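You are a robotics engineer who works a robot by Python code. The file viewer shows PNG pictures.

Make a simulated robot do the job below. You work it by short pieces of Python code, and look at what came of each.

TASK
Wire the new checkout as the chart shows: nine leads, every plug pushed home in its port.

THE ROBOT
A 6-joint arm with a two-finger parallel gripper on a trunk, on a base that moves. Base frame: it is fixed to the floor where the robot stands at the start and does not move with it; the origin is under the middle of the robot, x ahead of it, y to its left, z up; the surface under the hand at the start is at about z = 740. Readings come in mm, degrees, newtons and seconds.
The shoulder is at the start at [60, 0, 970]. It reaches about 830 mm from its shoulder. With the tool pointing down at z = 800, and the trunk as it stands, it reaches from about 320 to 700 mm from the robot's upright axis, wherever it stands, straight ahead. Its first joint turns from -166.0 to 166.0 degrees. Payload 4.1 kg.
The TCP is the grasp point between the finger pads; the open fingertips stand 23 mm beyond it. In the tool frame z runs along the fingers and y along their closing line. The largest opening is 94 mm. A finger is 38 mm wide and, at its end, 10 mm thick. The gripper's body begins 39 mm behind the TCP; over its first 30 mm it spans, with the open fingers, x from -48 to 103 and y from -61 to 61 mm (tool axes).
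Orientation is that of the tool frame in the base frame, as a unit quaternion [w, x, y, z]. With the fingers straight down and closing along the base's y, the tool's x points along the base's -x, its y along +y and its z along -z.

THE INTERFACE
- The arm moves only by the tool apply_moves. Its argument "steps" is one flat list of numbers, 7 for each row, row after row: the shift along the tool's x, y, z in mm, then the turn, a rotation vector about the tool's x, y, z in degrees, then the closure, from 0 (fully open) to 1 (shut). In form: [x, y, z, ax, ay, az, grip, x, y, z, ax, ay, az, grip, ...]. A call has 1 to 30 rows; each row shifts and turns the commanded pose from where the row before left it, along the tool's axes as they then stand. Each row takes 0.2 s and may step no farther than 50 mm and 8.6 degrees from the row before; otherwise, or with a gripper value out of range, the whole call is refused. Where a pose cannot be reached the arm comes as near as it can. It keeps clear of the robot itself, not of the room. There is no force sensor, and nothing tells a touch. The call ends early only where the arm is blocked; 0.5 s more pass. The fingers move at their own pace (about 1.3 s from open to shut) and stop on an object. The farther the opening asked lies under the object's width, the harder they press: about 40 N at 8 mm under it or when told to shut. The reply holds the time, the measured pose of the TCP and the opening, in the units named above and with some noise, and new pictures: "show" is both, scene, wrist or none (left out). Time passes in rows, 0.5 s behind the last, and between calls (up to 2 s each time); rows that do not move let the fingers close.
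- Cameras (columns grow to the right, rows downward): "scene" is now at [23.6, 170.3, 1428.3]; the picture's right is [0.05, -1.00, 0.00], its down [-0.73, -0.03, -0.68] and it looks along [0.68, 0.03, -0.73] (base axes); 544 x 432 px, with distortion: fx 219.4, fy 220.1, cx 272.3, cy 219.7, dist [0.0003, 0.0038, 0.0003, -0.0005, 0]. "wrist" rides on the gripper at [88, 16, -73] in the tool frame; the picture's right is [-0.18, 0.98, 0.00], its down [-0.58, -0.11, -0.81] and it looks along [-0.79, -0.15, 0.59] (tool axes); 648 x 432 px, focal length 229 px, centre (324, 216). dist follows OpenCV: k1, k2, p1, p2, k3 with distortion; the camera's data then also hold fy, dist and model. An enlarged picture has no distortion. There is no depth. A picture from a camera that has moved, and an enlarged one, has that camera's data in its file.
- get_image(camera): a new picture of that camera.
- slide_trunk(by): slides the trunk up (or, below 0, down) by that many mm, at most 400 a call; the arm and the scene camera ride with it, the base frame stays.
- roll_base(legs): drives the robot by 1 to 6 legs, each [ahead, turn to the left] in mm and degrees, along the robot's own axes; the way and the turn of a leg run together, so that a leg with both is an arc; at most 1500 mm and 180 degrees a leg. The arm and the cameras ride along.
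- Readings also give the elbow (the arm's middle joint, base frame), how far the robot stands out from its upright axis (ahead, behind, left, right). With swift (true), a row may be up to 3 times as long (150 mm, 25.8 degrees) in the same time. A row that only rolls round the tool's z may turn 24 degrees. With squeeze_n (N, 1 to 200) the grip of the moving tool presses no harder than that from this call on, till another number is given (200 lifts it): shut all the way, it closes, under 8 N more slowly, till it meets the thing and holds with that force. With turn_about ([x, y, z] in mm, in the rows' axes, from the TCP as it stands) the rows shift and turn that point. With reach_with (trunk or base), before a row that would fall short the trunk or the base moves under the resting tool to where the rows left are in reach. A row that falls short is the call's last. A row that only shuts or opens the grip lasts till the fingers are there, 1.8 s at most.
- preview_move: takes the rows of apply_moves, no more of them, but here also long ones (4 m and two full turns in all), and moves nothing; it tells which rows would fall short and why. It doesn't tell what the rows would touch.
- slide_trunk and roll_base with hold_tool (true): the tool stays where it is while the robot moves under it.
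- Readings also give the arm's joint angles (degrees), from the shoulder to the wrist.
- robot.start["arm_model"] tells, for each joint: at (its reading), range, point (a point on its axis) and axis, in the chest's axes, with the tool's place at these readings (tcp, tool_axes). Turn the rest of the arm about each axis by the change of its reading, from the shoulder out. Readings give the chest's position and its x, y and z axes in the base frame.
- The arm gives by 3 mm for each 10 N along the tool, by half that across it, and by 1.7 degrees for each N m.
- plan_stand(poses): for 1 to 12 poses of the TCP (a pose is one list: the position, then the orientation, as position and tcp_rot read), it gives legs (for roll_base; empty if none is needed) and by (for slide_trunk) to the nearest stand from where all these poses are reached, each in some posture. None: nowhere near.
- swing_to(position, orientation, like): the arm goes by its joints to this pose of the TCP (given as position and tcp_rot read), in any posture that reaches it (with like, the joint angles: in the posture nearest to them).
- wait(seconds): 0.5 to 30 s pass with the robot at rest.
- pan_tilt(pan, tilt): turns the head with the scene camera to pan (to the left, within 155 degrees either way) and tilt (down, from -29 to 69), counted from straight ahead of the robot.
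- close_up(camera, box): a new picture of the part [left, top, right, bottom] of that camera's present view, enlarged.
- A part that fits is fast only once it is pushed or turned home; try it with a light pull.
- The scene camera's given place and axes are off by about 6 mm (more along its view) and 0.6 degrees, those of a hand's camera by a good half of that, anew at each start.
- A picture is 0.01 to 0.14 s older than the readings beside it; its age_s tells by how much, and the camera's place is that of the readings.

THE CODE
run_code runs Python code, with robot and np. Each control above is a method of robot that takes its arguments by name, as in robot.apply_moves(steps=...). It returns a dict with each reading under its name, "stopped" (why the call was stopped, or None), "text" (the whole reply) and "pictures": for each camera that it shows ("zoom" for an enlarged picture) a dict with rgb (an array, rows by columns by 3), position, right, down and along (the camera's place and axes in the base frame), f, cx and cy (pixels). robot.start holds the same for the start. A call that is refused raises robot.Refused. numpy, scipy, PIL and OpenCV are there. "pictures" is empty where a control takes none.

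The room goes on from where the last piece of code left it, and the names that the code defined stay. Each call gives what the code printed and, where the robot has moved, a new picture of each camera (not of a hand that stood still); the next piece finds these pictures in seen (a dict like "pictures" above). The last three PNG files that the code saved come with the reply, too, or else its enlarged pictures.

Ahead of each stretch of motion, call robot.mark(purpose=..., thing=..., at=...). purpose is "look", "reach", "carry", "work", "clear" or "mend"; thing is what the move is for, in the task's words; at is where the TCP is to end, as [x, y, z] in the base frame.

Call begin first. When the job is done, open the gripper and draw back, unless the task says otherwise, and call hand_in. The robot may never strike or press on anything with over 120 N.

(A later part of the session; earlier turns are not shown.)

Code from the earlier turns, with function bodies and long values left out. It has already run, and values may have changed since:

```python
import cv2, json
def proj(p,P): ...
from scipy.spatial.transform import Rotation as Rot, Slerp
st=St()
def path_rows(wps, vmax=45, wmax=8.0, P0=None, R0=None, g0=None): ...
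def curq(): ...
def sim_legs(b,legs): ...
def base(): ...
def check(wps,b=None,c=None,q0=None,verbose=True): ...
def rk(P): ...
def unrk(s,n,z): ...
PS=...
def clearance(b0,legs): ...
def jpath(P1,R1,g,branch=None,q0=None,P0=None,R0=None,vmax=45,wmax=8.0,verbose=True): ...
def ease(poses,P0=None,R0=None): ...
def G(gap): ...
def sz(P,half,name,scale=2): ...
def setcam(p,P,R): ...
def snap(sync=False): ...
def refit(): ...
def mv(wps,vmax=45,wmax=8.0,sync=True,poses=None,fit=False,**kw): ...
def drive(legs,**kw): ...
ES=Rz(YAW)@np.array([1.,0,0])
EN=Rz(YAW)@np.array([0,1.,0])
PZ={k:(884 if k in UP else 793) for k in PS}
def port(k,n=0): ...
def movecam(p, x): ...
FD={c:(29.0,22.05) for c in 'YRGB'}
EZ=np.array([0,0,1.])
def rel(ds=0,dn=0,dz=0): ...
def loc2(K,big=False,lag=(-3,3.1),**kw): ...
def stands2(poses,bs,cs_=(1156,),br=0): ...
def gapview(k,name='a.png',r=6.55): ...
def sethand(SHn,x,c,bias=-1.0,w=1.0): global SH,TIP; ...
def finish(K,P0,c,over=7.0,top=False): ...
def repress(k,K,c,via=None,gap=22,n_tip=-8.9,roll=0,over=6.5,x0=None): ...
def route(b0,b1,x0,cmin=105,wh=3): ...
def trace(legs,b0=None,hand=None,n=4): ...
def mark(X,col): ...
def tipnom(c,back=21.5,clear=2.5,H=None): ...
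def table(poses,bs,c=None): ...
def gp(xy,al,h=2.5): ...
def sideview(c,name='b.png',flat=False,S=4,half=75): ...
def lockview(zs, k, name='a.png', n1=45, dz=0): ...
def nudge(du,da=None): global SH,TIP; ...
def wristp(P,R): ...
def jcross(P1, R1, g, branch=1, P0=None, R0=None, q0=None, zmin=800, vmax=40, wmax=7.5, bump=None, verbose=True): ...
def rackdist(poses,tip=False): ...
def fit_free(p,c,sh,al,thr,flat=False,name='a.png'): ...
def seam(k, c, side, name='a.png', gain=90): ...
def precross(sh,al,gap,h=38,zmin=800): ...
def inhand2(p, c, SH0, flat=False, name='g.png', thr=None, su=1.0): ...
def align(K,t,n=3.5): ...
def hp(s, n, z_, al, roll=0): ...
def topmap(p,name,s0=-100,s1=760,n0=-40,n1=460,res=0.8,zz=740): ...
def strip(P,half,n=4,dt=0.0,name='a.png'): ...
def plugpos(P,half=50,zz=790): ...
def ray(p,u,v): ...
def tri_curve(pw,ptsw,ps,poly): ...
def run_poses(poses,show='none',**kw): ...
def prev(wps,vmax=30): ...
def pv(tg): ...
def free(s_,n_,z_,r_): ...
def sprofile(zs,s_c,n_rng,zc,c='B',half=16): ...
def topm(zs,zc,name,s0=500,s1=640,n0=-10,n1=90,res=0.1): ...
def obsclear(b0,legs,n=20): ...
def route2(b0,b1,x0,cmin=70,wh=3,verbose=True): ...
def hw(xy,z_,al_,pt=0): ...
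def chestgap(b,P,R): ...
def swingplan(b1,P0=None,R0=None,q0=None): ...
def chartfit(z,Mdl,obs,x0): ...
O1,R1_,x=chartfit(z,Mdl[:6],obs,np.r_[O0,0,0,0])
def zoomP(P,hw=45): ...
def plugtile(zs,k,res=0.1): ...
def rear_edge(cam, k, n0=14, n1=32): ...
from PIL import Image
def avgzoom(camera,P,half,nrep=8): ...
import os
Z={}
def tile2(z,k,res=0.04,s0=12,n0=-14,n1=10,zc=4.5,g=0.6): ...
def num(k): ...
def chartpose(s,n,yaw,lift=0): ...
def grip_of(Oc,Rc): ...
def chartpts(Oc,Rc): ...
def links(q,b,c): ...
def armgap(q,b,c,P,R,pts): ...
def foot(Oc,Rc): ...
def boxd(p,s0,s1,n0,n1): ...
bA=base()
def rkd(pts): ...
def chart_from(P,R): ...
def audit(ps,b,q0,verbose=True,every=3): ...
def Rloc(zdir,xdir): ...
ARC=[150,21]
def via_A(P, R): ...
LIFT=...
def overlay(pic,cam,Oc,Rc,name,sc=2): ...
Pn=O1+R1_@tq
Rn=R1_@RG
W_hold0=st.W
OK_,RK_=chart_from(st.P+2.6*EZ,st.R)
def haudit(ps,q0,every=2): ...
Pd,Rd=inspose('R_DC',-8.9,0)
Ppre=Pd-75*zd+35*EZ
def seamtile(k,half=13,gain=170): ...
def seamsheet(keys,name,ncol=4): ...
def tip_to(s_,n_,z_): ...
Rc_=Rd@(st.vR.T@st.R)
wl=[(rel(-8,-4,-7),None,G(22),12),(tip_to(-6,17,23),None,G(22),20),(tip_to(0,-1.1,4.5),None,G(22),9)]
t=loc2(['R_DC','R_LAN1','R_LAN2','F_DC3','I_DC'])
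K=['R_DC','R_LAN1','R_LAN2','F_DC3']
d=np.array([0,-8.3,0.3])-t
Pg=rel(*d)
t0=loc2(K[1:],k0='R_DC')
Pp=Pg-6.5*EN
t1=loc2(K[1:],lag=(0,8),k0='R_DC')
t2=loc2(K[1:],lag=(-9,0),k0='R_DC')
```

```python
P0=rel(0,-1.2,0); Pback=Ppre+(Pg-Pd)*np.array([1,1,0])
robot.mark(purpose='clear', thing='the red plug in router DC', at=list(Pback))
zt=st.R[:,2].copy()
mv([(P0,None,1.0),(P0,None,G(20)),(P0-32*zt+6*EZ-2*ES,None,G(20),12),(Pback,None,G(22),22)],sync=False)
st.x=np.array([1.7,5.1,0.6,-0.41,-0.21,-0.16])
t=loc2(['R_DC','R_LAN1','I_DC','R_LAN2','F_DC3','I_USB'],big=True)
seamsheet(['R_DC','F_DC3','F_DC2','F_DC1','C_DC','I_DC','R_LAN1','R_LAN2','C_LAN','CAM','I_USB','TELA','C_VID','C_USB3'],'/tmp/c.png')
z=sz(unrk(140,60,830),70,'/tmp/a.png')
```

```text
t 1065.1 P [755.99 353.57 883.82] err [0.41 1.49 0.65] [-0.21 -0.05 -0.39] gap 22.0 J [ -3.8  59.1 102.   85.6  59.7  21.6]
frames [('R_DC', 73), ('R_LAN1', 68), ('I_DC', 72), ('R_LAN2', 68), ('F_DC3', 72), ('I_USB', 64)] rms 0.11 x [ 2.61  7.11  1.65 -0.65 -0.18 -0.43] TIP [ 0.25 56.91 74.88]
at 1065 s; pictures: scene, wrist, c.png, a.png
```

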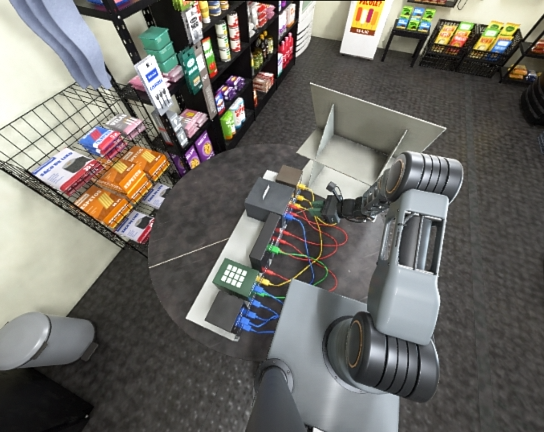

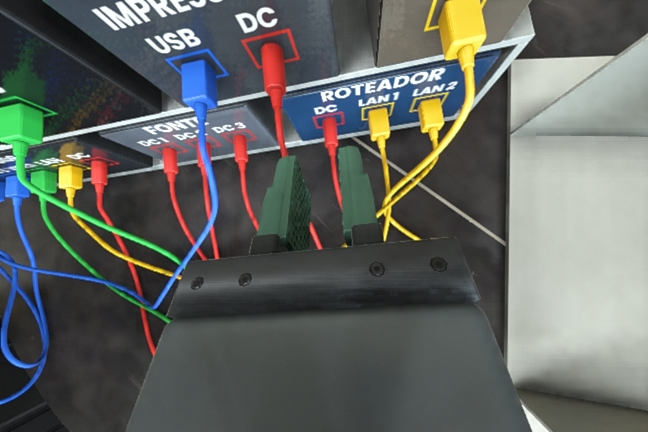

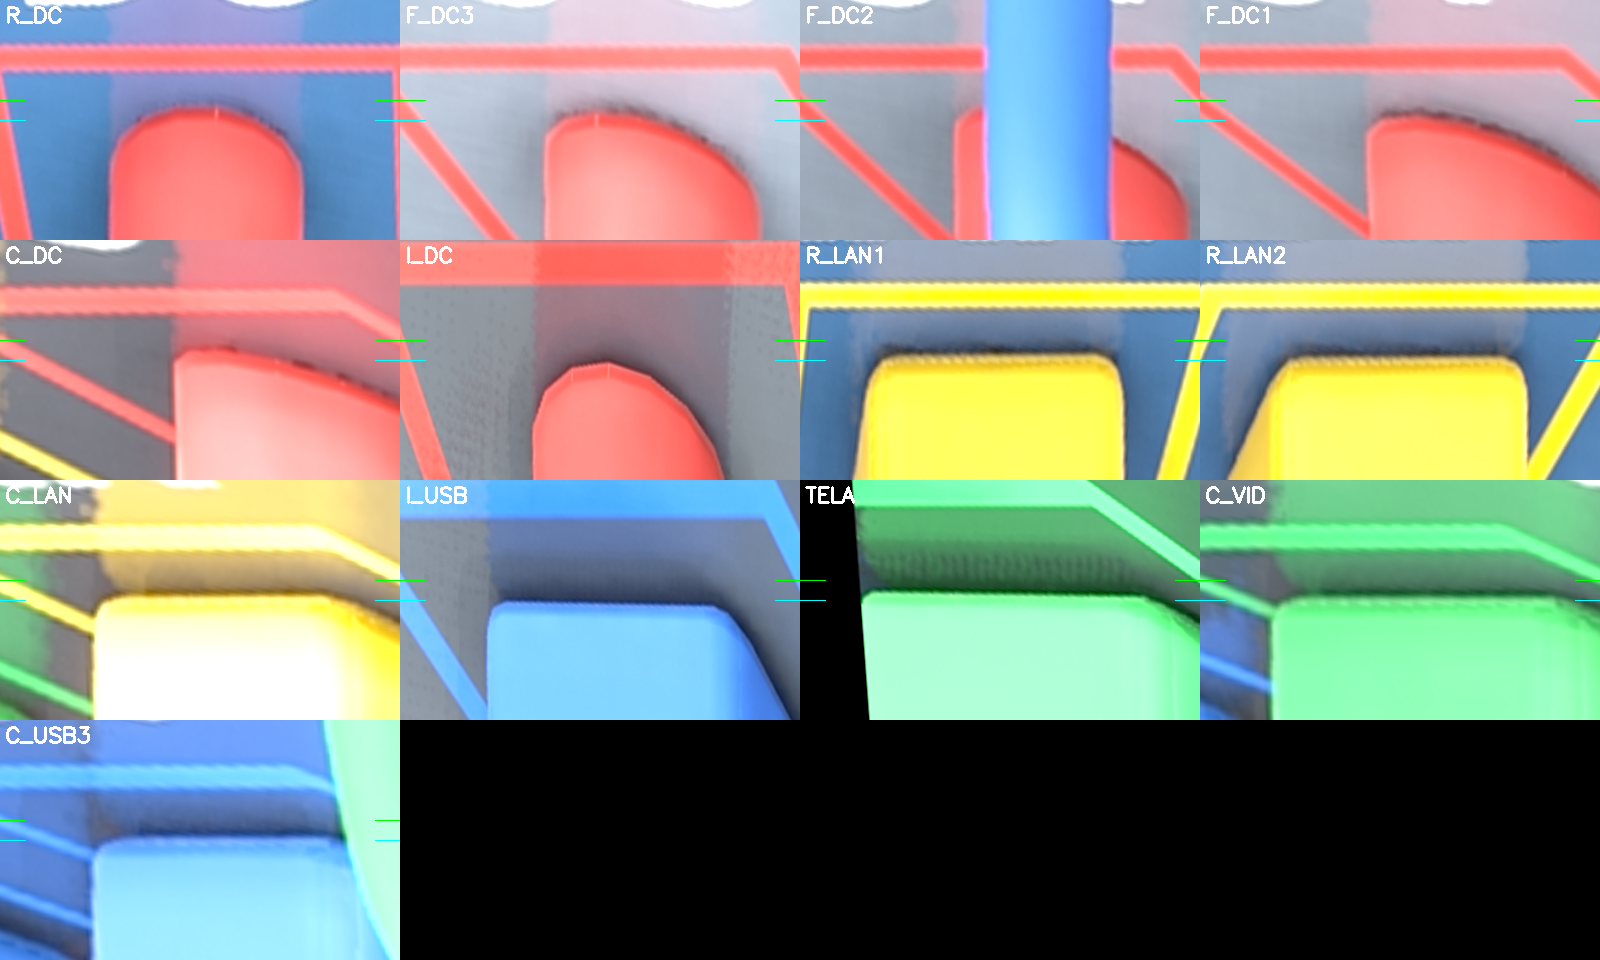

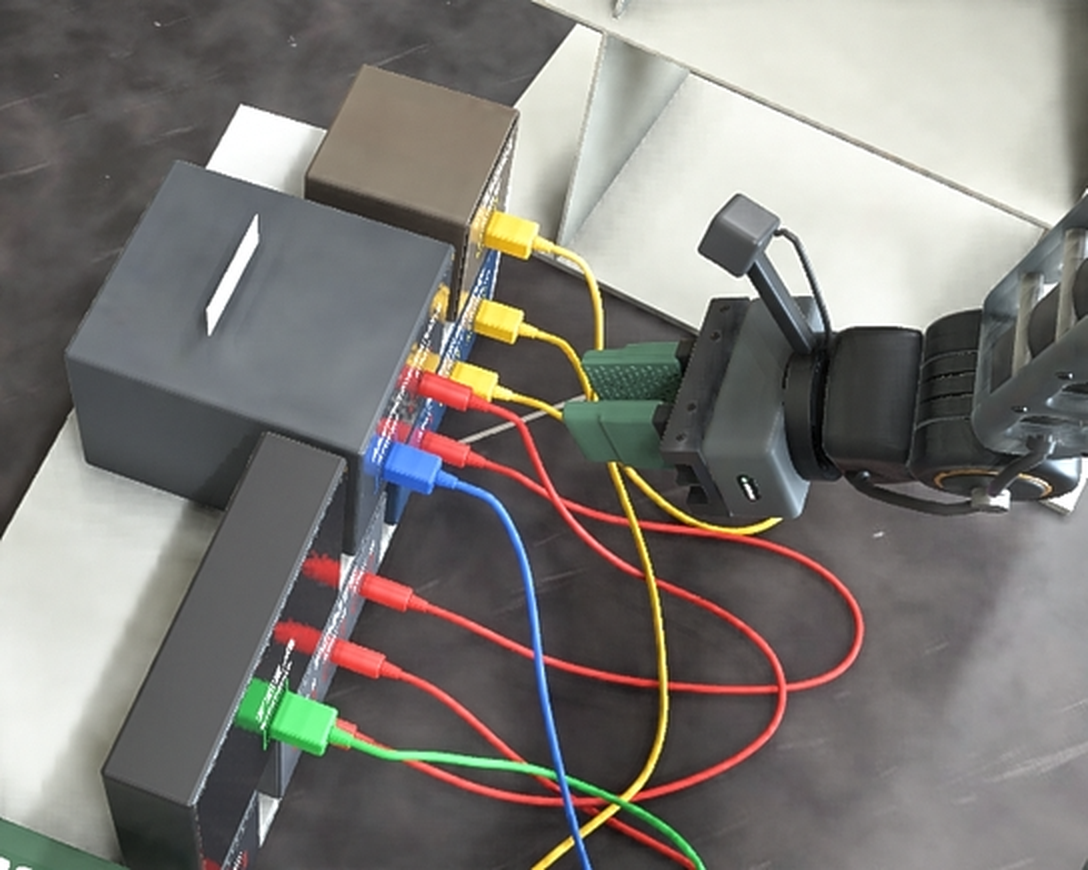

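```python
def avgw(k,n=8):
    camn=movecam(st.W,st.x); u,v=proj(camn,port(k,8)); u=min(max(u,54),594); v=min(max(v,36),396); ims=[]
    for i in range(n):
        w=setcam(robot.close_up(camera='wrist',box=[int(u-54),int(v-36),int(u+54),int(v+36)])['pictures']['zoom'],st.P,st.R); ims.append(w['rgb'].astype(np.float32))
    return movecam(w,st.x),np.mean(ims,0)
tiles=[]
for k in ['R_DC','F_DC3','F_DC2','F_DC1','C_DC','I_DC']:
    cam,im=avgw(k)
    # unroll the plug's barrel: angle from the direction of the camera, against n
    dc=rk(cam['position'])-rk(port(k)); a0=np.arctan2(dc[0],dc[2])
    A_,N=np.meshgrid(a0+np.radians(np.arange(60,-60,-0.45)),np.arange(-3,4,0.02)); X=port(k)+6.55*(np.sin(A_)[...,None]*ES+np.cos(A_)[...,None]*EZ)+N[...,None]*EN
    uv=proj(cam,X.reshape(-1,3)).reshape(A_.shape+(2,)).astype(np.float32)-0.5
    o=cv2.remap(im,uv[...,0],uv[...,1],cv2.INTER_CUBIC)
    red=(o[...,0]/np.maximum(o[...,1],1)); bg=np.median(red[10:40],0)
    o1=(np.clip(o/150,0,1)**0.7*255).astype(np.uint8); o2=cv2.applyColorMap((np.clip((red/np.median(red[75:110])-0.7)/0.6,0,1)*255).astype(np.uint8),cv2.COLORMAP_VIRIDIS)[...,::-1].copy()
    for o_ in(o1,o2):
        for n_,col in((0,(0,255,0)),(1,(0,255,255))):
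            y=int((n_+3)/0.02); cv2.line(o_,(0,y),(15,y),col,1); cv2.line(o_,(252,y),(267,y),col,1)
    cv2.putText(o1,k,(5,22),0,0.7,(0,0,0),2); tiles.append(np.vstack([o1,o2]))
Image.fromarray(np.hstack(tiles)).save('/tmp/c.png')
# scene camera, from above
rows=[]
ks_=list(sorted(PS,key=lambda k:(PZ[k]>850,PS[k])))
T_=[]
for k in ks_:
    z=avgzoom('scene',port(k,10),45,4); z['rgb']=np.clip((z['rgb']/255)**0.7*255,0,255).astype(np.uint8)
    z['position']=z['position']+2*ES+6*EN
    T_.append(cv2.resize(plugtile(z,k,0.1),None,fx=0.5,fy=0.75,interpolation=cv2.INTER_AREA))
Image.fromarray(np.vstack([np.hstack(T_[:9]),np.hstack(T_[9:])])).save('/tmp/b.png')
os.remove('/tmp/tmpz.png')
```

```text
at 1065 s; pictures: c.png, b.png
```

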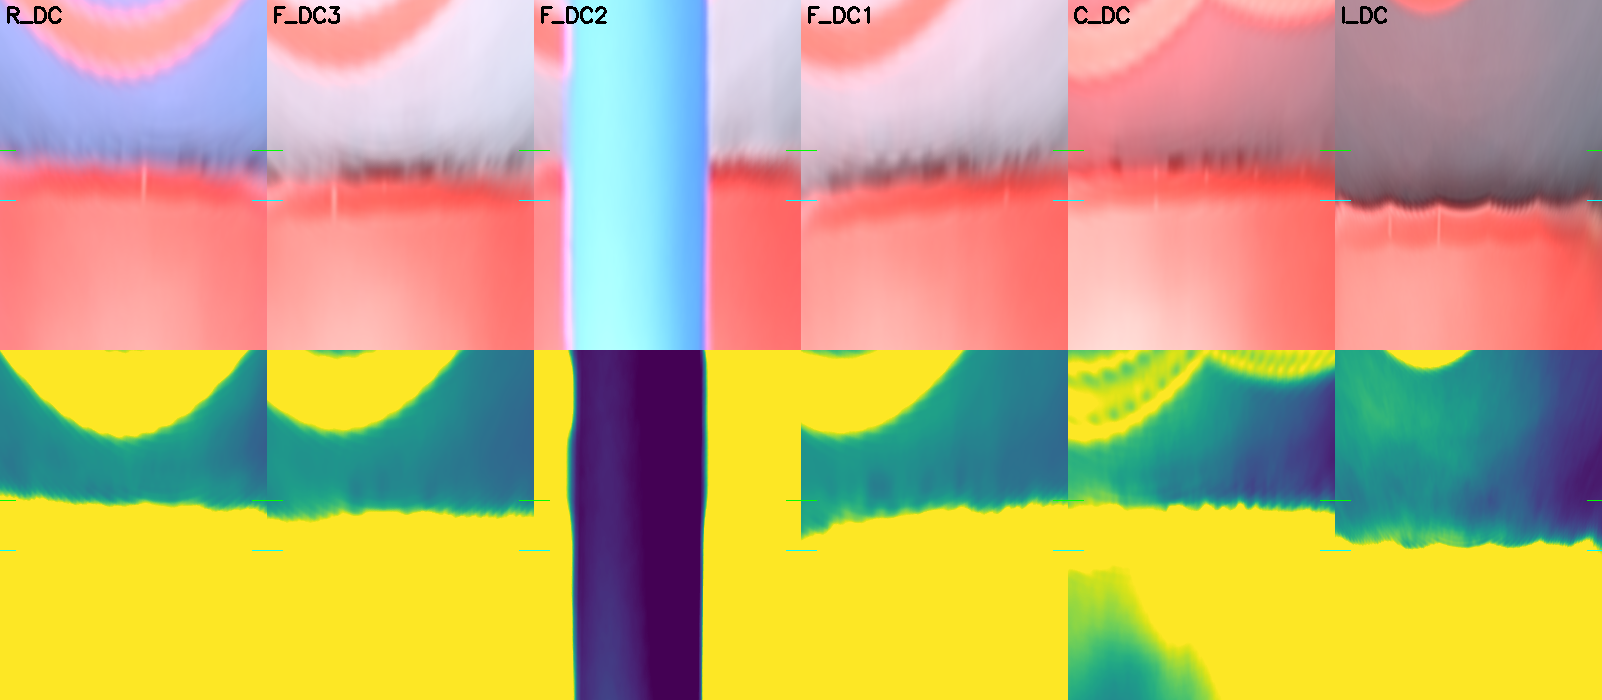

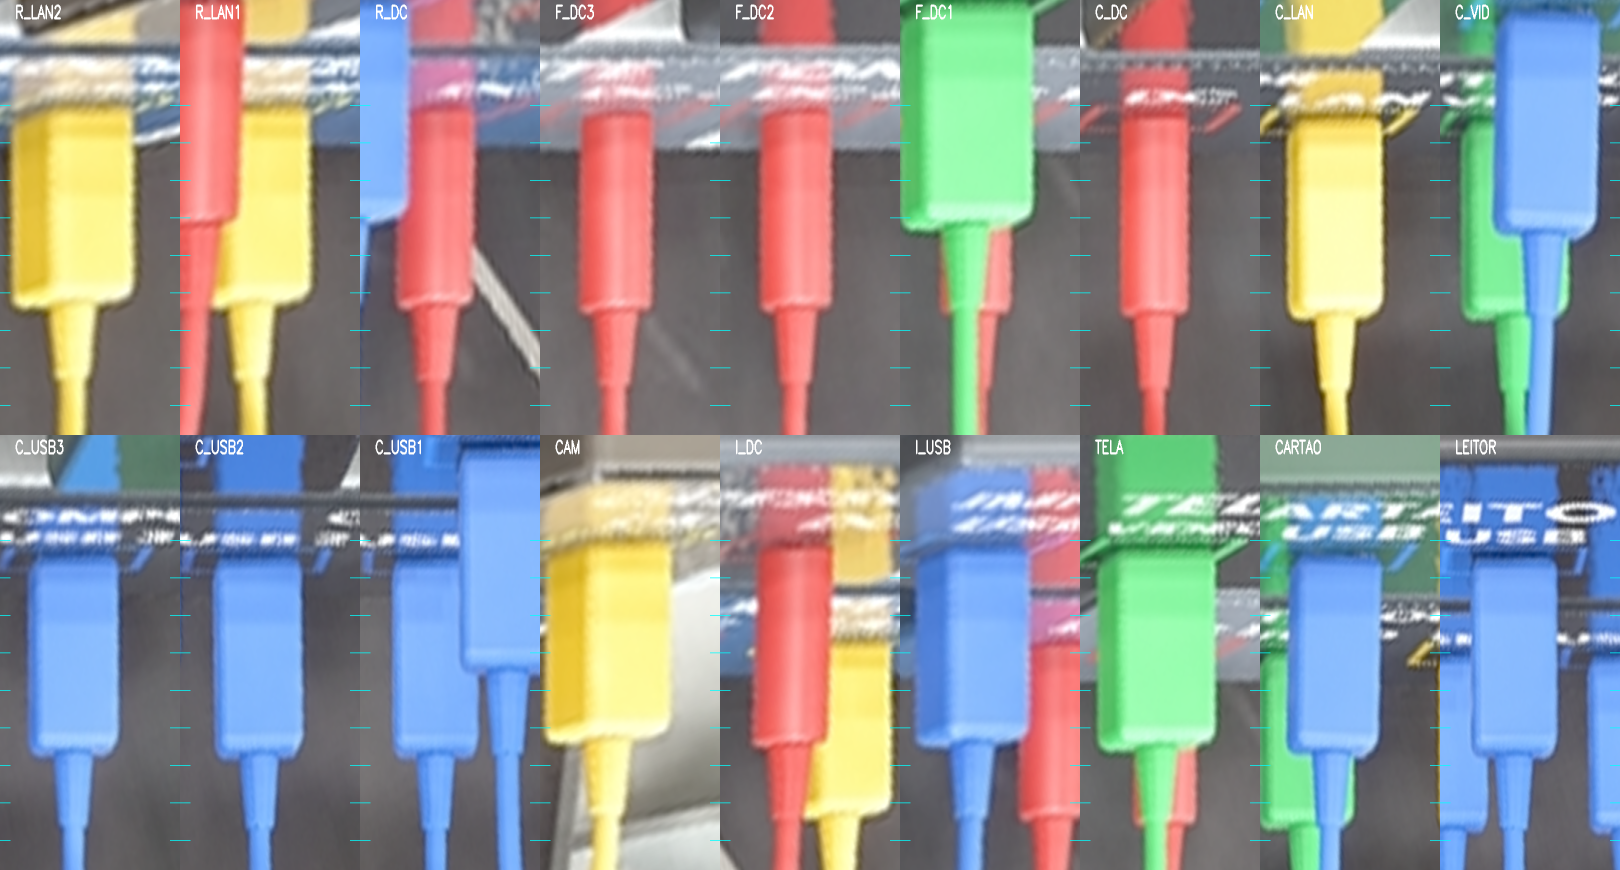

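```python
print('cam',rk(movecam(st.W,st.x)['position']),FD)
cam,im=avgw('I_DC',12)
o=(np.clip(im/130,0,1)**0.7*255).astype(np.uint8)
red=cv2.GaussianBlur(im[...,0],(0,0),1.5)/np.maximum(cv2.GaussianBlur(im[...,1],(0,0),1.5),1)
o2=cv2.applyColorMap((np.clip((red-0.85)/0.5,0,1)*255).astype(np.uint8),cv2.COLORMAP_VIRIDIS)[...,::-1]
Image.fromarray(cv2.resize(np.hstack([o[40:340,130:520],o2[40:340,130:520]]),None,fx=2,fy=2,interpolation=cv2.INTER_CUBIC)).save('/tmp/a.png')
# the earlier view from straight above
T_=[]
for k,kk in (('R_DC','R_DC'),('F_DC3','F_DC3'),('I_DC','I_DC'),('I_USB','I_DC'),('R_LAN1','R_DC')):
    zq=dict(Z[kk]); zq['position']=zq['position']+7*ES+4.5*EN
    T_.append(tile2(zq,k,res=0.07,s0=11.2,n0=-10,n1=40,zc=0,g=0.7))
Image.fromarray(np.hstack(T_)).save('/tmp/b.png')
```

```text
cam [ 127.63  120.24 1003.13] {'Y': (29.0, 22.05), 'R': (29.0, 22.05), 'G': (29.0, 22.05), 'B': (29.0, 22.05)}
at 1065 s; pictures: a.png, b.png
```

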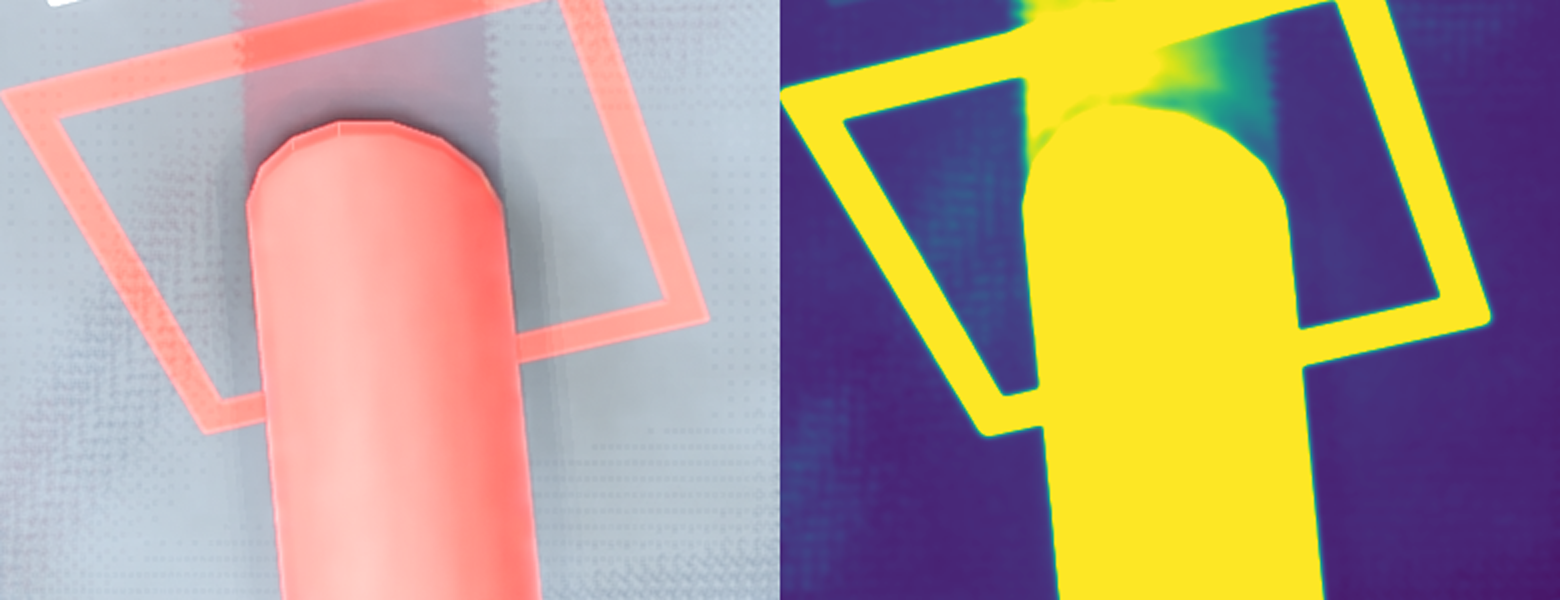

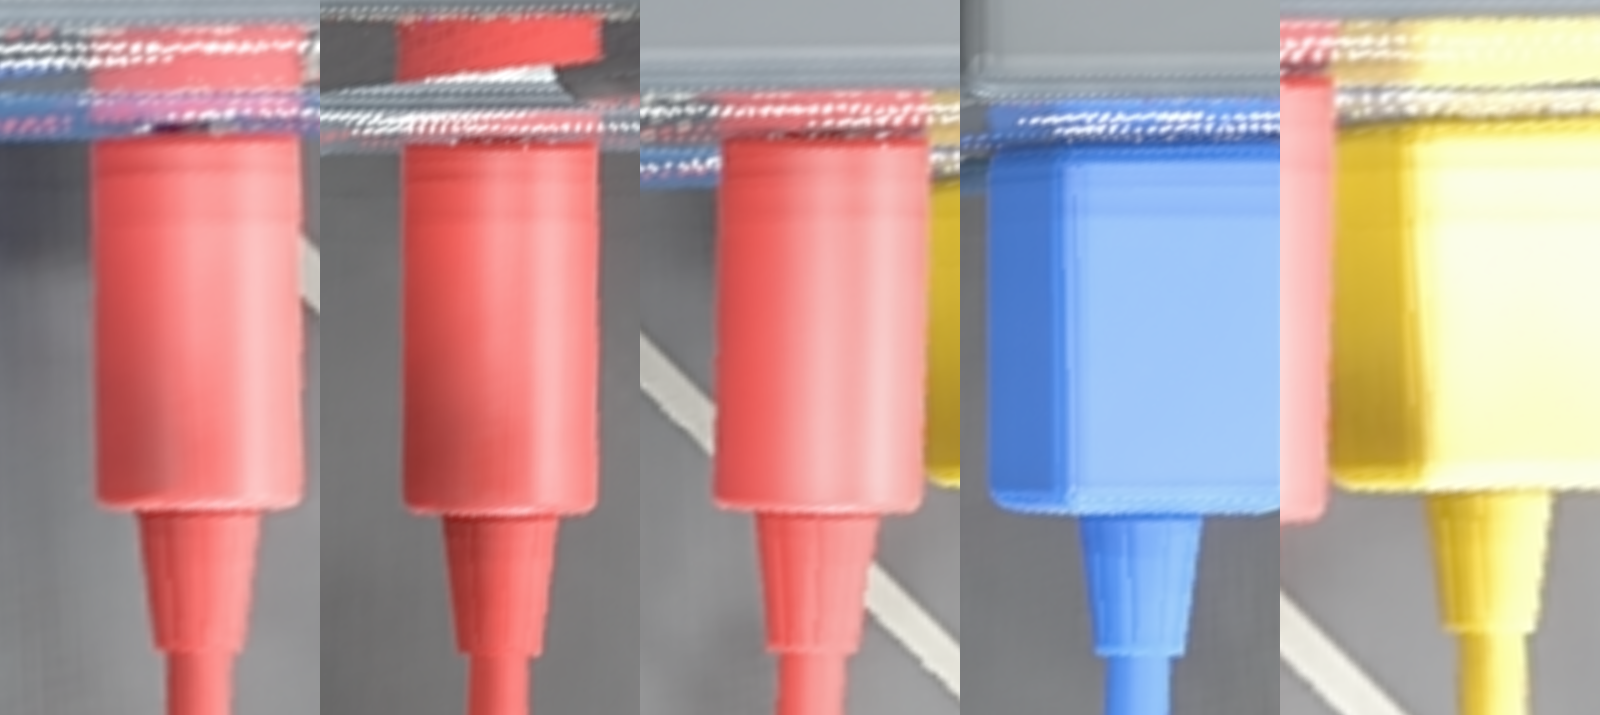

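```python
PKg=st.K[0]+np.array([-0.7,-0.8,2.6]); RKg=st.K[1]; zk=RKg[:,2]
Pu=PKg-85*zk; Pv=Pu+(80*ES+20*EN-5*EZ)
ps1=jpath(Pv,RKg,G(34),branch=0,vmax=40)
ps2=path_rows([(Pu,None,G(34),30),(PKg-62*zk,None,G(34),14)],P0=Pv,R0=RKg,g0=G(34))
q_=haudit(ps1+ps2,curq(),every=3)
robot.mark(purpose='reach', thing='the chart', at=list(PKg))
r=run_poses(ease(ps1+ps2),'none'); st.hist=[]; snap(True); print(r['time'],r['finger_gap'],st.e,st.er,curq()); refit()
overlay(st.W,st.W,OK_+[-0.7,-0.8,0],RK_,'/tmp/w.png')
```

```text
q [ -3.8  59.1 102.   85.6  59.7  21.6] -> [-15.72  16.36  86.01 -17.97  52.41 -52.74] rows 26 marg 47 minz 893
0 [141.  94. 893.] m/jump/chart/fore/rack/plugs/zmin [ 46.   4.  78.  83.  62.  23. 863.] [ -4.  58. 101.  82.  59.  19.]
3 [139.  91. 923.] m/jump/chart/fore/rack/plugs/zmin [ 48.   4.  74.  89.  54.  34. 888.] [-5. 53. 99. 70. 59. 11.]
6 [134.  94. 952.] m/jump/chart/fore/rack/plugs/zmin [ 50.   4.  92. 111.  55.  53. 914.] [-7. 48. 97. 58. 58.  2.]
9 [126. 100. 982.] m/jump/chart/fore/rack/plugs/zmin [ 51.   4. 109. 104.  64.  82. 944.] [-8. 43. 96. 47. 57. -6.]
12 [ 113.  110. 1016.] m/jump/chart/fore/rack/plugs/zmin [ 51.   4.  98.  82.  76. 117. 982.] [-10.  39.  94.  35.  56. -14.]
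15 [  98.  123. 1055.] m/jump/chart/fore/rack/plugs/zmin [  50.    4.   72.   82.   94.  158. 1024.] [-11.  34.  92.  23.  55. -23.]
18 [  81.  135. 1102.] m/jump/chart/fore/rack/plugs/zmin [  50.    4.   75.  105.  128.  202. 1073.] [-12.  29.  90.  12.  55. -32.]
21 [  64.  149. 1158.] m/jump/chart/fore/rack/plugs/zmin [  49.    4.   64.  147.  176.  255. 1128.] [-14.  23.  89.  -1.  54. -41.]
24 [  51.  163. 1226.] m/jump/chart/fore/rack/plugs/zmin [  48.    5.   75.  199.  236.  320. 1193.] [-15.  18.  87. -14.  53. -50.]
27 [  -5.  154. 1253.] m/jump/chart/fore/rack/plugs/zmin [  52.    9.   47.  187.  254.  344. 1220.] [-15.  27.  70. -17.  57. -55.]
30 [ -43.  150. 1235.] m/jump/chart/fore/rack/plugs/zmin [  41.    1.   12.  153.  239.  333. 1202.] [-14.  36.  59. -16.  59. -57.]
1072.5 33.8 [-1.46  1.46 -0.4 ] [-0.19 -0.02 -0.33] [-14.5  36.2  58.8 -15.8  59.1 -56.6]
refit n=1 [-1.46  1.46 -0.4  -0.19 -0.02 -0.33]
at 1073 s; pictures: scene, wrist, w.png
```

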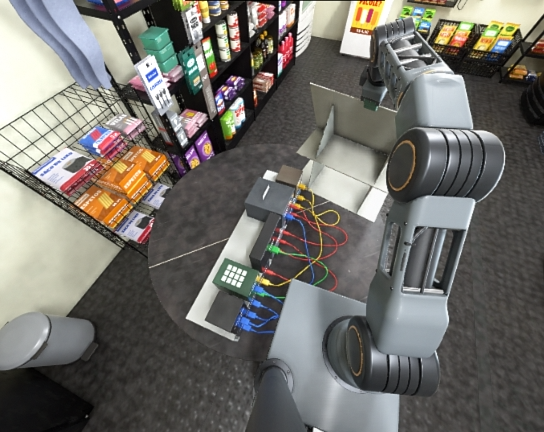

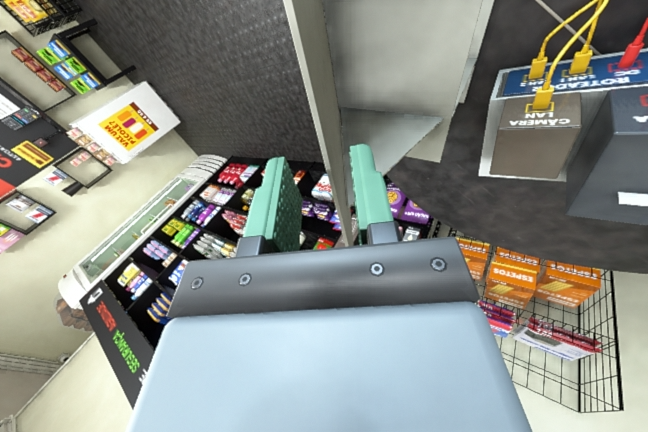

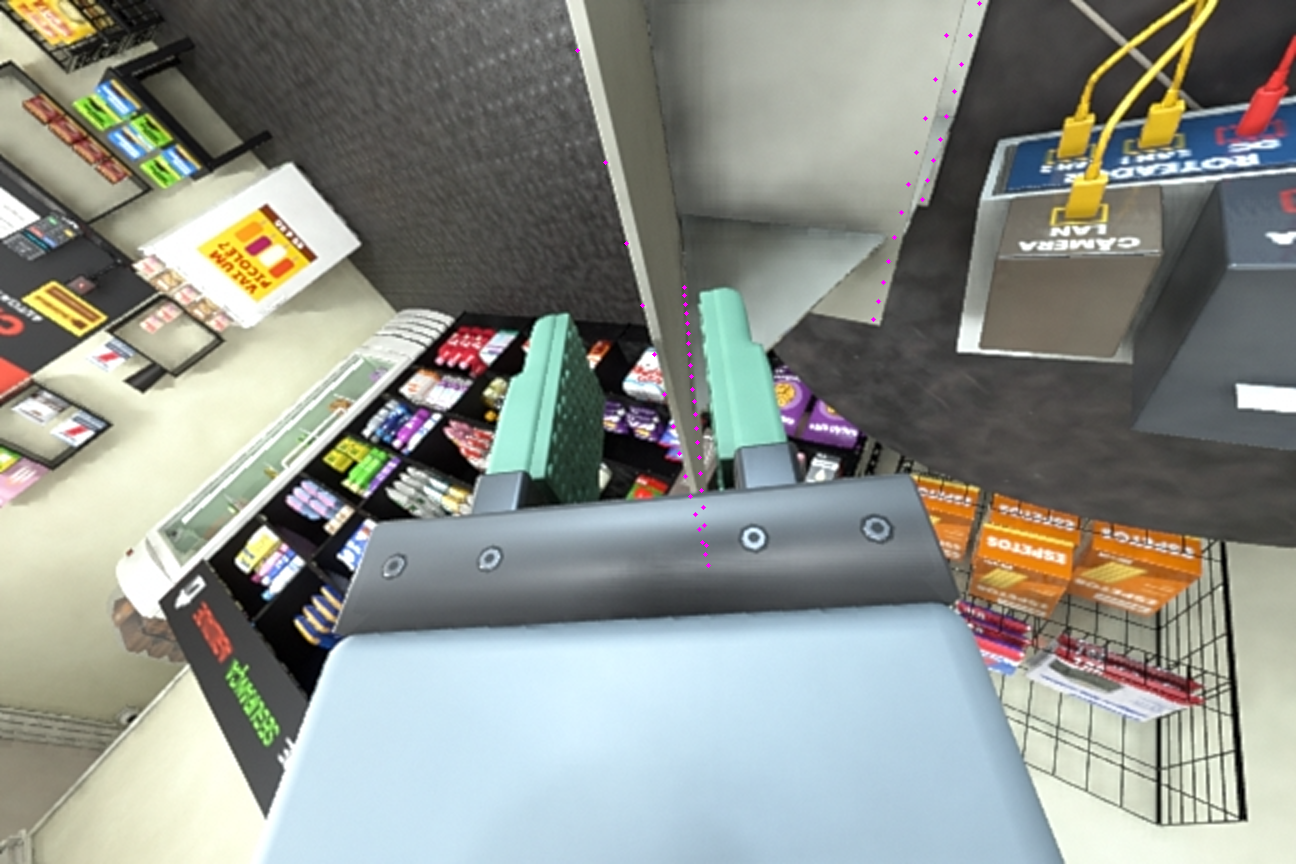

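```python
Pq=PKg+1.5*RKg[:,1]
mv([(Pq,RKg,G(30),18),(Pq,None,1.0)],sync=False)
assert 1.5<st.last['finger_gap']<4.5
robot.mark(purpose='carry', thing='the chart back to its place', at=list(Pn))
mv([(Pq+15*EZ,None,1.0,8),(Pq+72*EZ,None,1.0,22)],sync=False)
Oc,Rc=chart_from(st.aP,st.aR); z=sz(unrk(-50,100,800),90,'/tmp/a.png'); overlay(z,z,Oc,Rc,'/tmp/a.png')
Image.fromarray(np.hstack([W_hold0['rgb'],st.W['rgb']])).save('/tmp/w.png')
print(base(), sim_legs(base(),[[-ARC[0],-ARC[1]]]), clearance(base(),[[-ARC[0],-ARC[1]]]))
```

```text
t 1074.6 P [ 545.68  426.06 1180.08] err [-0.93 -0.83  0.21] [0.02 0.11 0.11] gap 2.9 J [-13.3  43.2  56.3 -15.9  54.3 -56.9]
t 1076.4 P [ 545.68  426.06 1252.08] err [ 1.2  -0.4  -0.69] [ 0.07 -0.45  0.12] gap 2.9 J [-13.3  44.3  42.1 -13.9  67.5 -60.9]
[1255.3  530.8  179.6] [1401.77  502.59  158.6 ] (60, 161)
at 1076 s; pictures: scene, wrist, a.png, w.png
```

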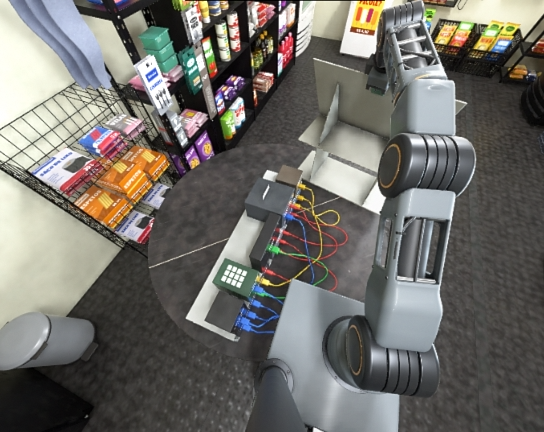

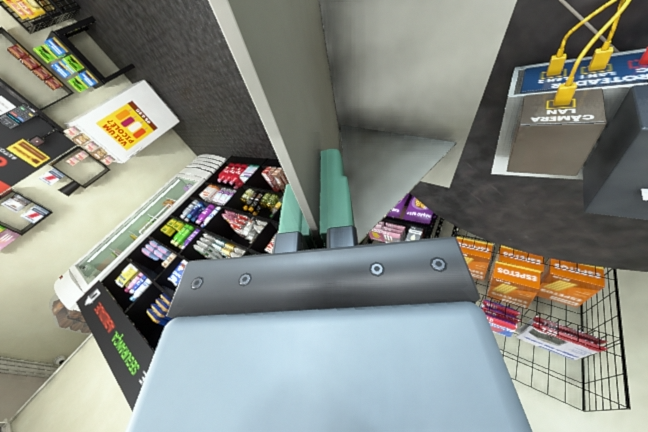

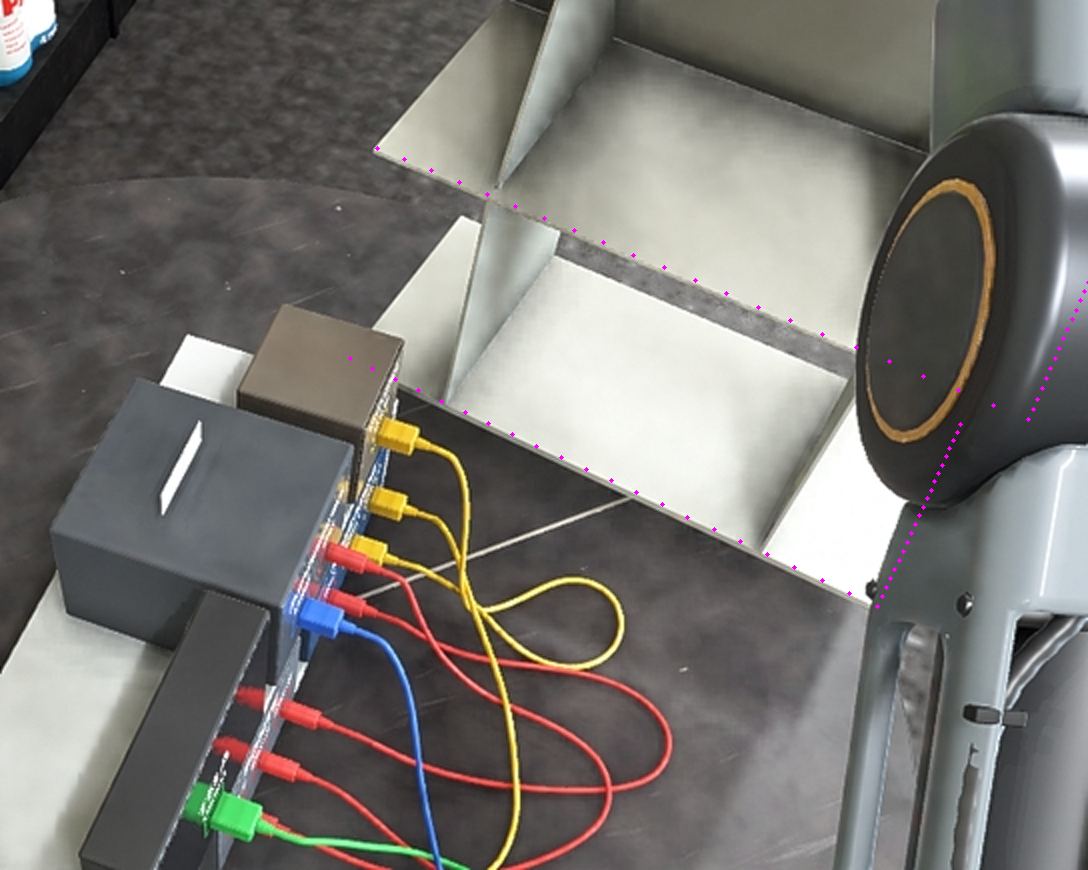

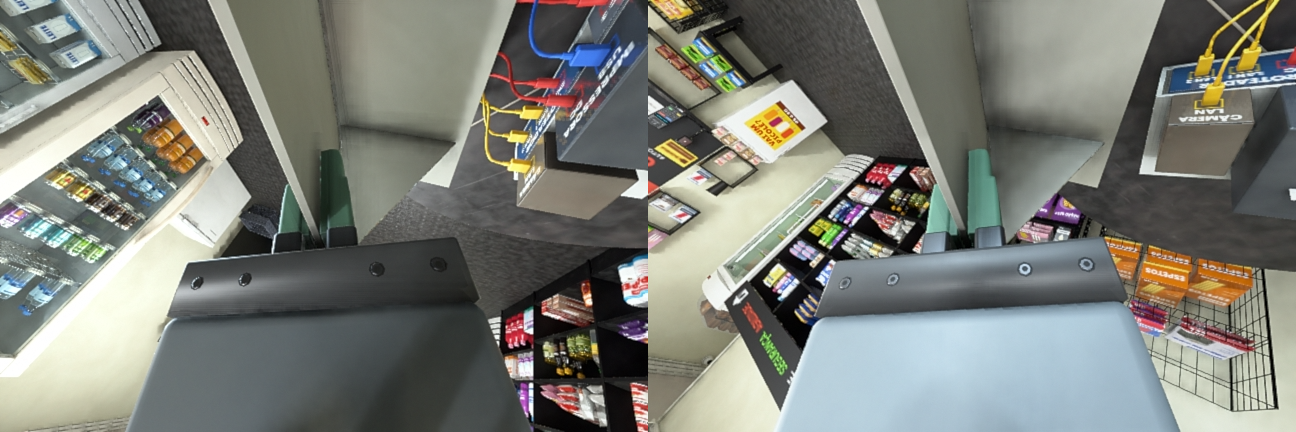

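```python
r=drive([[-ARC[0],-ARC[1]]])
bA2=base(); print(bA2-bA)
assert np.linalg.norm((bA2-bA)[:2])<25 and abs(bA2[2]-bA[2])<3
wl=[(*LIFT[3][:2],1.0,35),(*LIFT[2][:2],1.0,35),(*grip_of(*chartpose(262,228,3,122)),1.0,25)]
ps=path_rows(wl,35,5); q_,mn=audit(ps,bA2,curq(),every=3); print(mn)
assert mn[0]>8 and mn[1]>60
mv(wl,vmax=35,wmax=5,sync=False)
Oc,Rc=chart_from(st.aP,st.aR); z=sz(unrk(330,100,850),100,'/tmp/a.png'); overlay(z,z,Oc,Rc,'/tmp/a.png')
im=np.array(Image.open('/tmp/a.png'))
for k in PS:
    u,v=proj(z,port(k,35.5)); cv2.circle(im,(int(u*2),int(v*2)),2,(0,255,255),-1)
Image.fromarray(im).save('/tmp/a.png')
```

```text
t 1078.5 base [1400.5, 501.4, 158.1] pos [705.1, 660.2, 1251.8] None []
refit n=1 [-0.14  0.31 -0.89  0.03 -0.09 -0.  ]
[ 1.2 -5.6 -0.8]
0 [ 56. 414. 819.] m/chest/arm/rack/plugs/loops [ 33. 420.  91. 188. 152.   0.] [-15.  38.  51. -17.  66. -54.]
3 [115. 385. 848.] m/chest/arm/rack/plugs/loops [ 44. 322.  91. 173. 135.   0.] [-20.  28.  63. -24.  71. -36.]
6 [173. 340. 868.] m/chest/arm/rack/plugs/loops [ 35. 227.  91. 155. 115.  18.] [-28.  22.  68. -29.  80. -17.]
9 [232. 285. 883.] m/chest/arm/rack/plugs/loops [ 22. 139.  60. 138.  98.  33.] [-36.  20.  69. -30.  93.   2.]
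12 [262. 228. 860.] m/chest/arm/rack/plugs/loops [ 15.  93.  49. 122.  82.  10.] [-43.  24.  67. -28. 100.  19.]
[ 15.15  92.92  47.37 121.68  81.68   0.  ]
t 1081.9 P [ 883.89  433.27 1300.96] err [-1.1   0.47  1.93] [0.12 0.   0.29] gap 2.9 J [-43.1  24.2  66.  -28.4 100.2  18.9]
at 1082 s; pictures: scene, wrist, a.png
```

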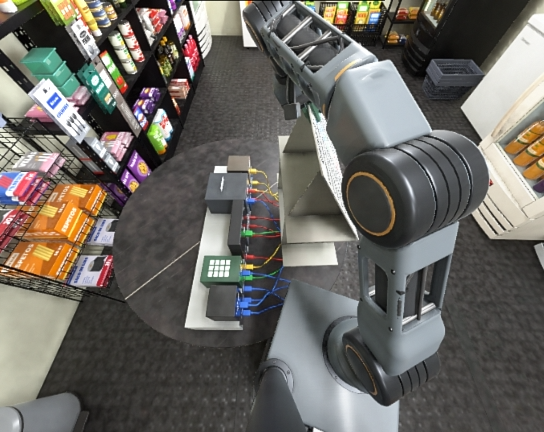

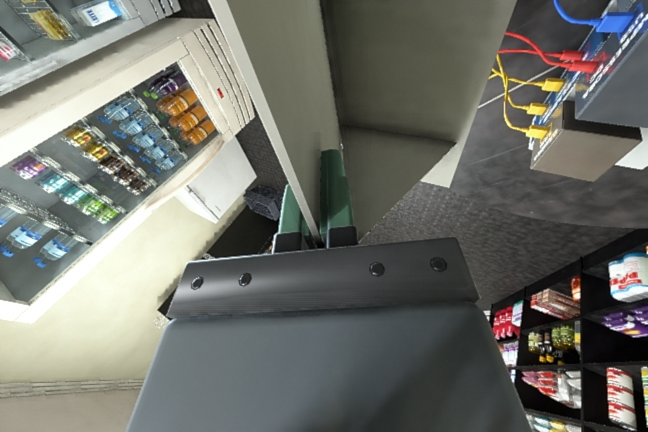

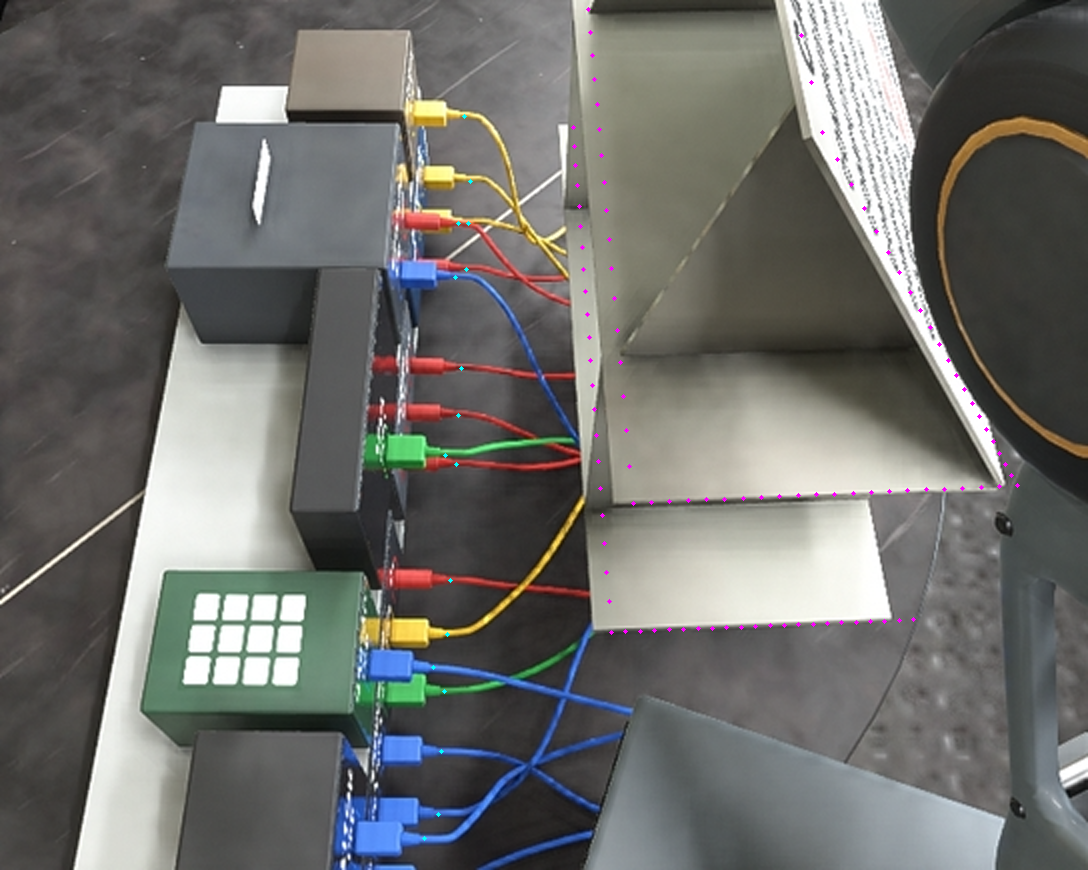

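```python
Pf=Pn+4*EN+np.array([1,0,-1.0])
Pm,Rm=grip_of(*chartpose(266,216,0,70))
Rh_=Rm@Rot.from_rotvec(0.5*Rot.from_matrix(Rm.T@Rn).as_rotvec()).as_matrix()
wl=[(Pm,Rm,1.0,16),(Pf+22*EZ-2*EN,Rh_,1.0,10),(Pf,Rn,1.0,6)]
ps=path_rows(wl,35,5); q_,mn=audit(ps,base(),curq(),every=2); print(mn)
mv(wl,vmax=35,wmax=5,sync=False)
Oc,Rc=chart_from(st.aP,st.aR); z=sz(unrk(330,100,850),100,'/tmp/a.png'); overlay(z,z,O1,R1_,'/tmp/a.png')
im=np.array(Image.open('/tmp/a.png'))
for k in PS:
    u,v=proj(z,port(k,35.5)); cv2.circle(im,(int(u*2),int(v*2)),2,(0,255,255),-1)
Image.fromarray(im).save('/tmp/a.png')
Image.fromarray(np.hstack([W_hold0['rgb'],st.W['rgb']])).save('/tmp/w.png')
```

```text
0 [263. 225. 847.] m/chest/arm/rack/plugs/loops [ 17.  93.  58. 121.  81.   0.] [-43.  24.  69. -28.  98.  21.]
2 [265. 219. 821.] m/chest/arm/rack/plugs/loops [ 19.  94.  72. 121.  81.   0.] [-44.  25.  73. -27.  96.  25.]
4 [267. 212. 798.] m/chest/arm/rack/plugs/loops [ 22.  93.  81. 116.  76.   0.] [-44.  25.  76. -26.  93.  28.]
6 [268. 205. 779.] m/chest/arm/rack/plugs/loops [ 26.  92.  87. 108.  68.   0.] [-44.  24.  79. -25.  89.  29.]
8 [268. 197. 764.] m/chest/arm/rack/plugs/loops [ 28.  91.  89. 101.  61.   0.] [-43.  24.  82. -25.  87.  29.]
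10 [268. 189. 752.] m/chest/arm/rack/plugs/loops [31. 92. 90. 93. 53.  0.] [-43.  24.  83. -24.  84.  29.]
11 [267. 186. 747.] m/chest/arm/rack/plugs/loops [32. 92. 90. 89. 49.  0.] [-43.  24.  84. -23.  83.  30.]
[16.51 91.28 57.61 88.69 48.69  0.  ]
t 1084.7 P [ 888.    425.95 1190.09] err [1.03 0.3  1.83] [ 0.35 -0.03  0.02] gap 2.9 J [-42.6  24.6  83.2 -23.6  83.8  29.4]
at 1085 s; pictures: scene, wrist, a.png, w.png
```

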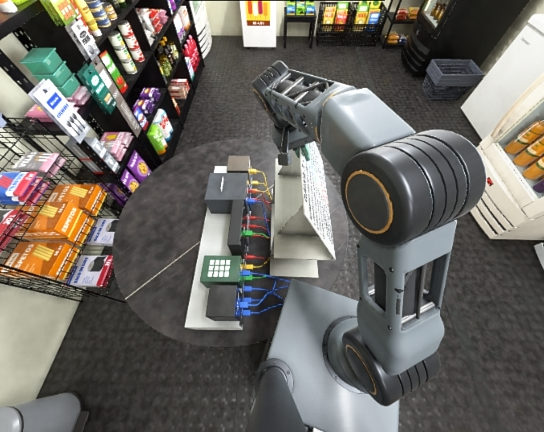

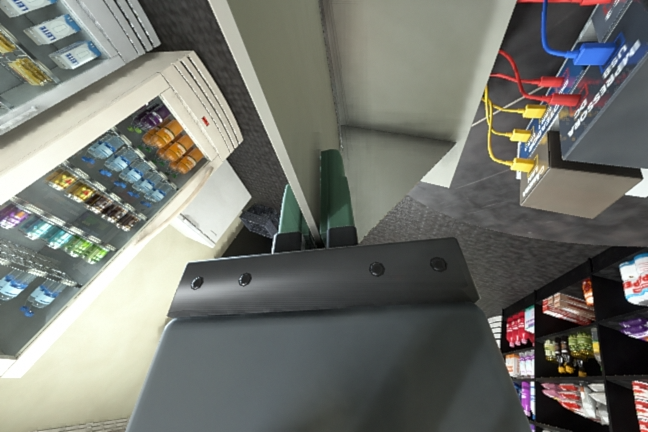

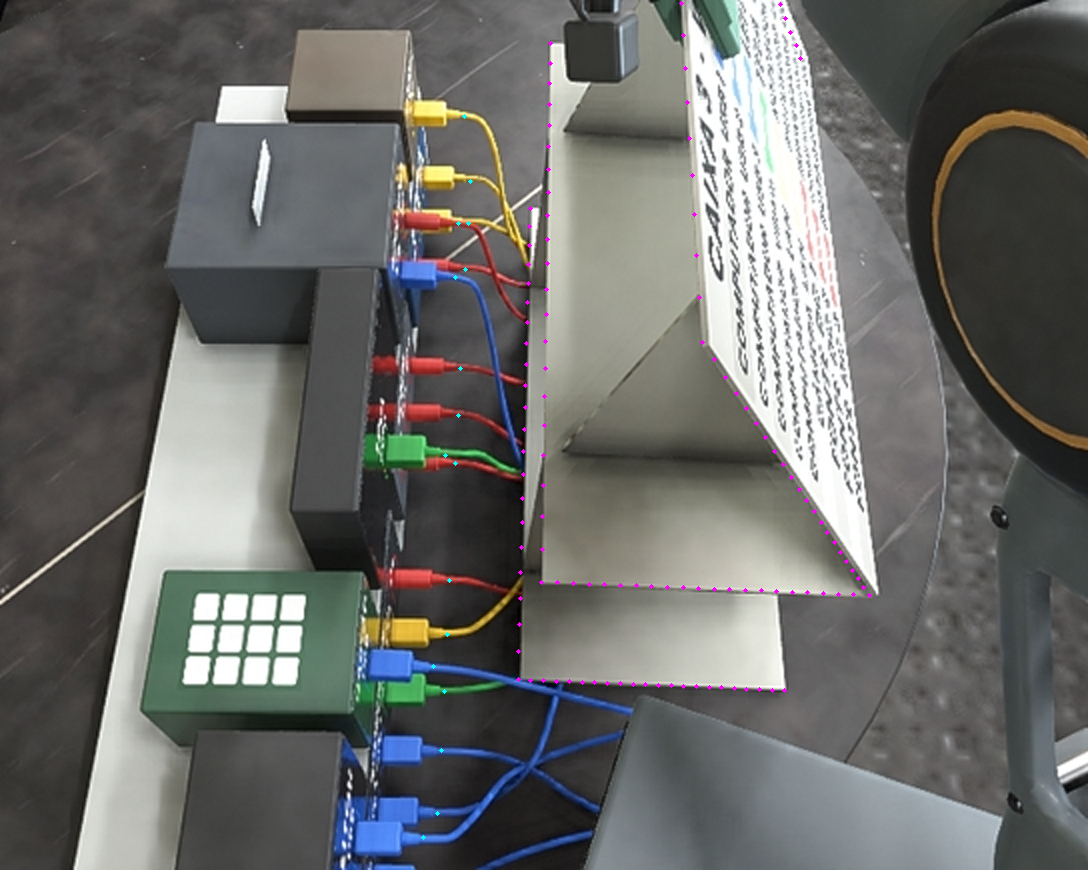

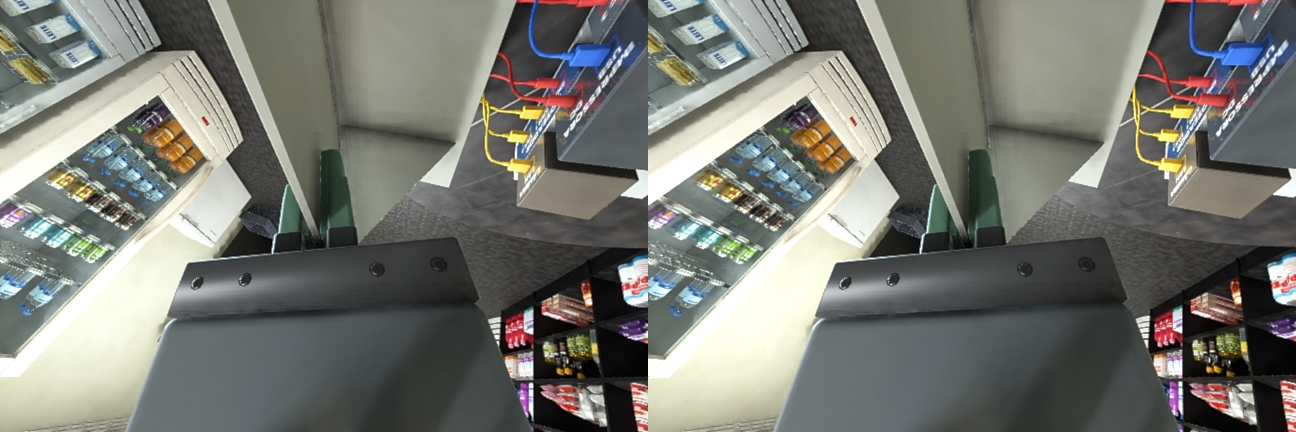

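```python
Pf2=st.P-7*EN-0.5*EZ
mv([(Pf2,None,1.0,3.5)],sync=False)
robot.mark(purpose='clear', thing='the chart', at=list(Pf2-170*st.R[:,2]))
mv([(Pf2,None,G(14)),(Pf2,None,G(44))],sync=False)
z=sz(unrk(330,100,850),100,'/tmp/a.png'); overlay(z,z,O1,R1_,'/tmp/a.png')
```

```text
t 1085.6 P [ 887.58  418.96 1189.59] err [1.49 1.63 1.15] [ 1.   -0.    0.16] gap 2.9 J [-43.5  25.2  82.6 -24.   84.4  30.1]
t 1087.4 P [ 887.58  418.96 1189.59] err [1.66 1.09 0.21] [0.07 0.03 0.11] gap 43.8 J [-43.2  25.   82.9 -23.2  83.7  29.8]
at 1087 s; pictures: scene, wrist, a.png
```

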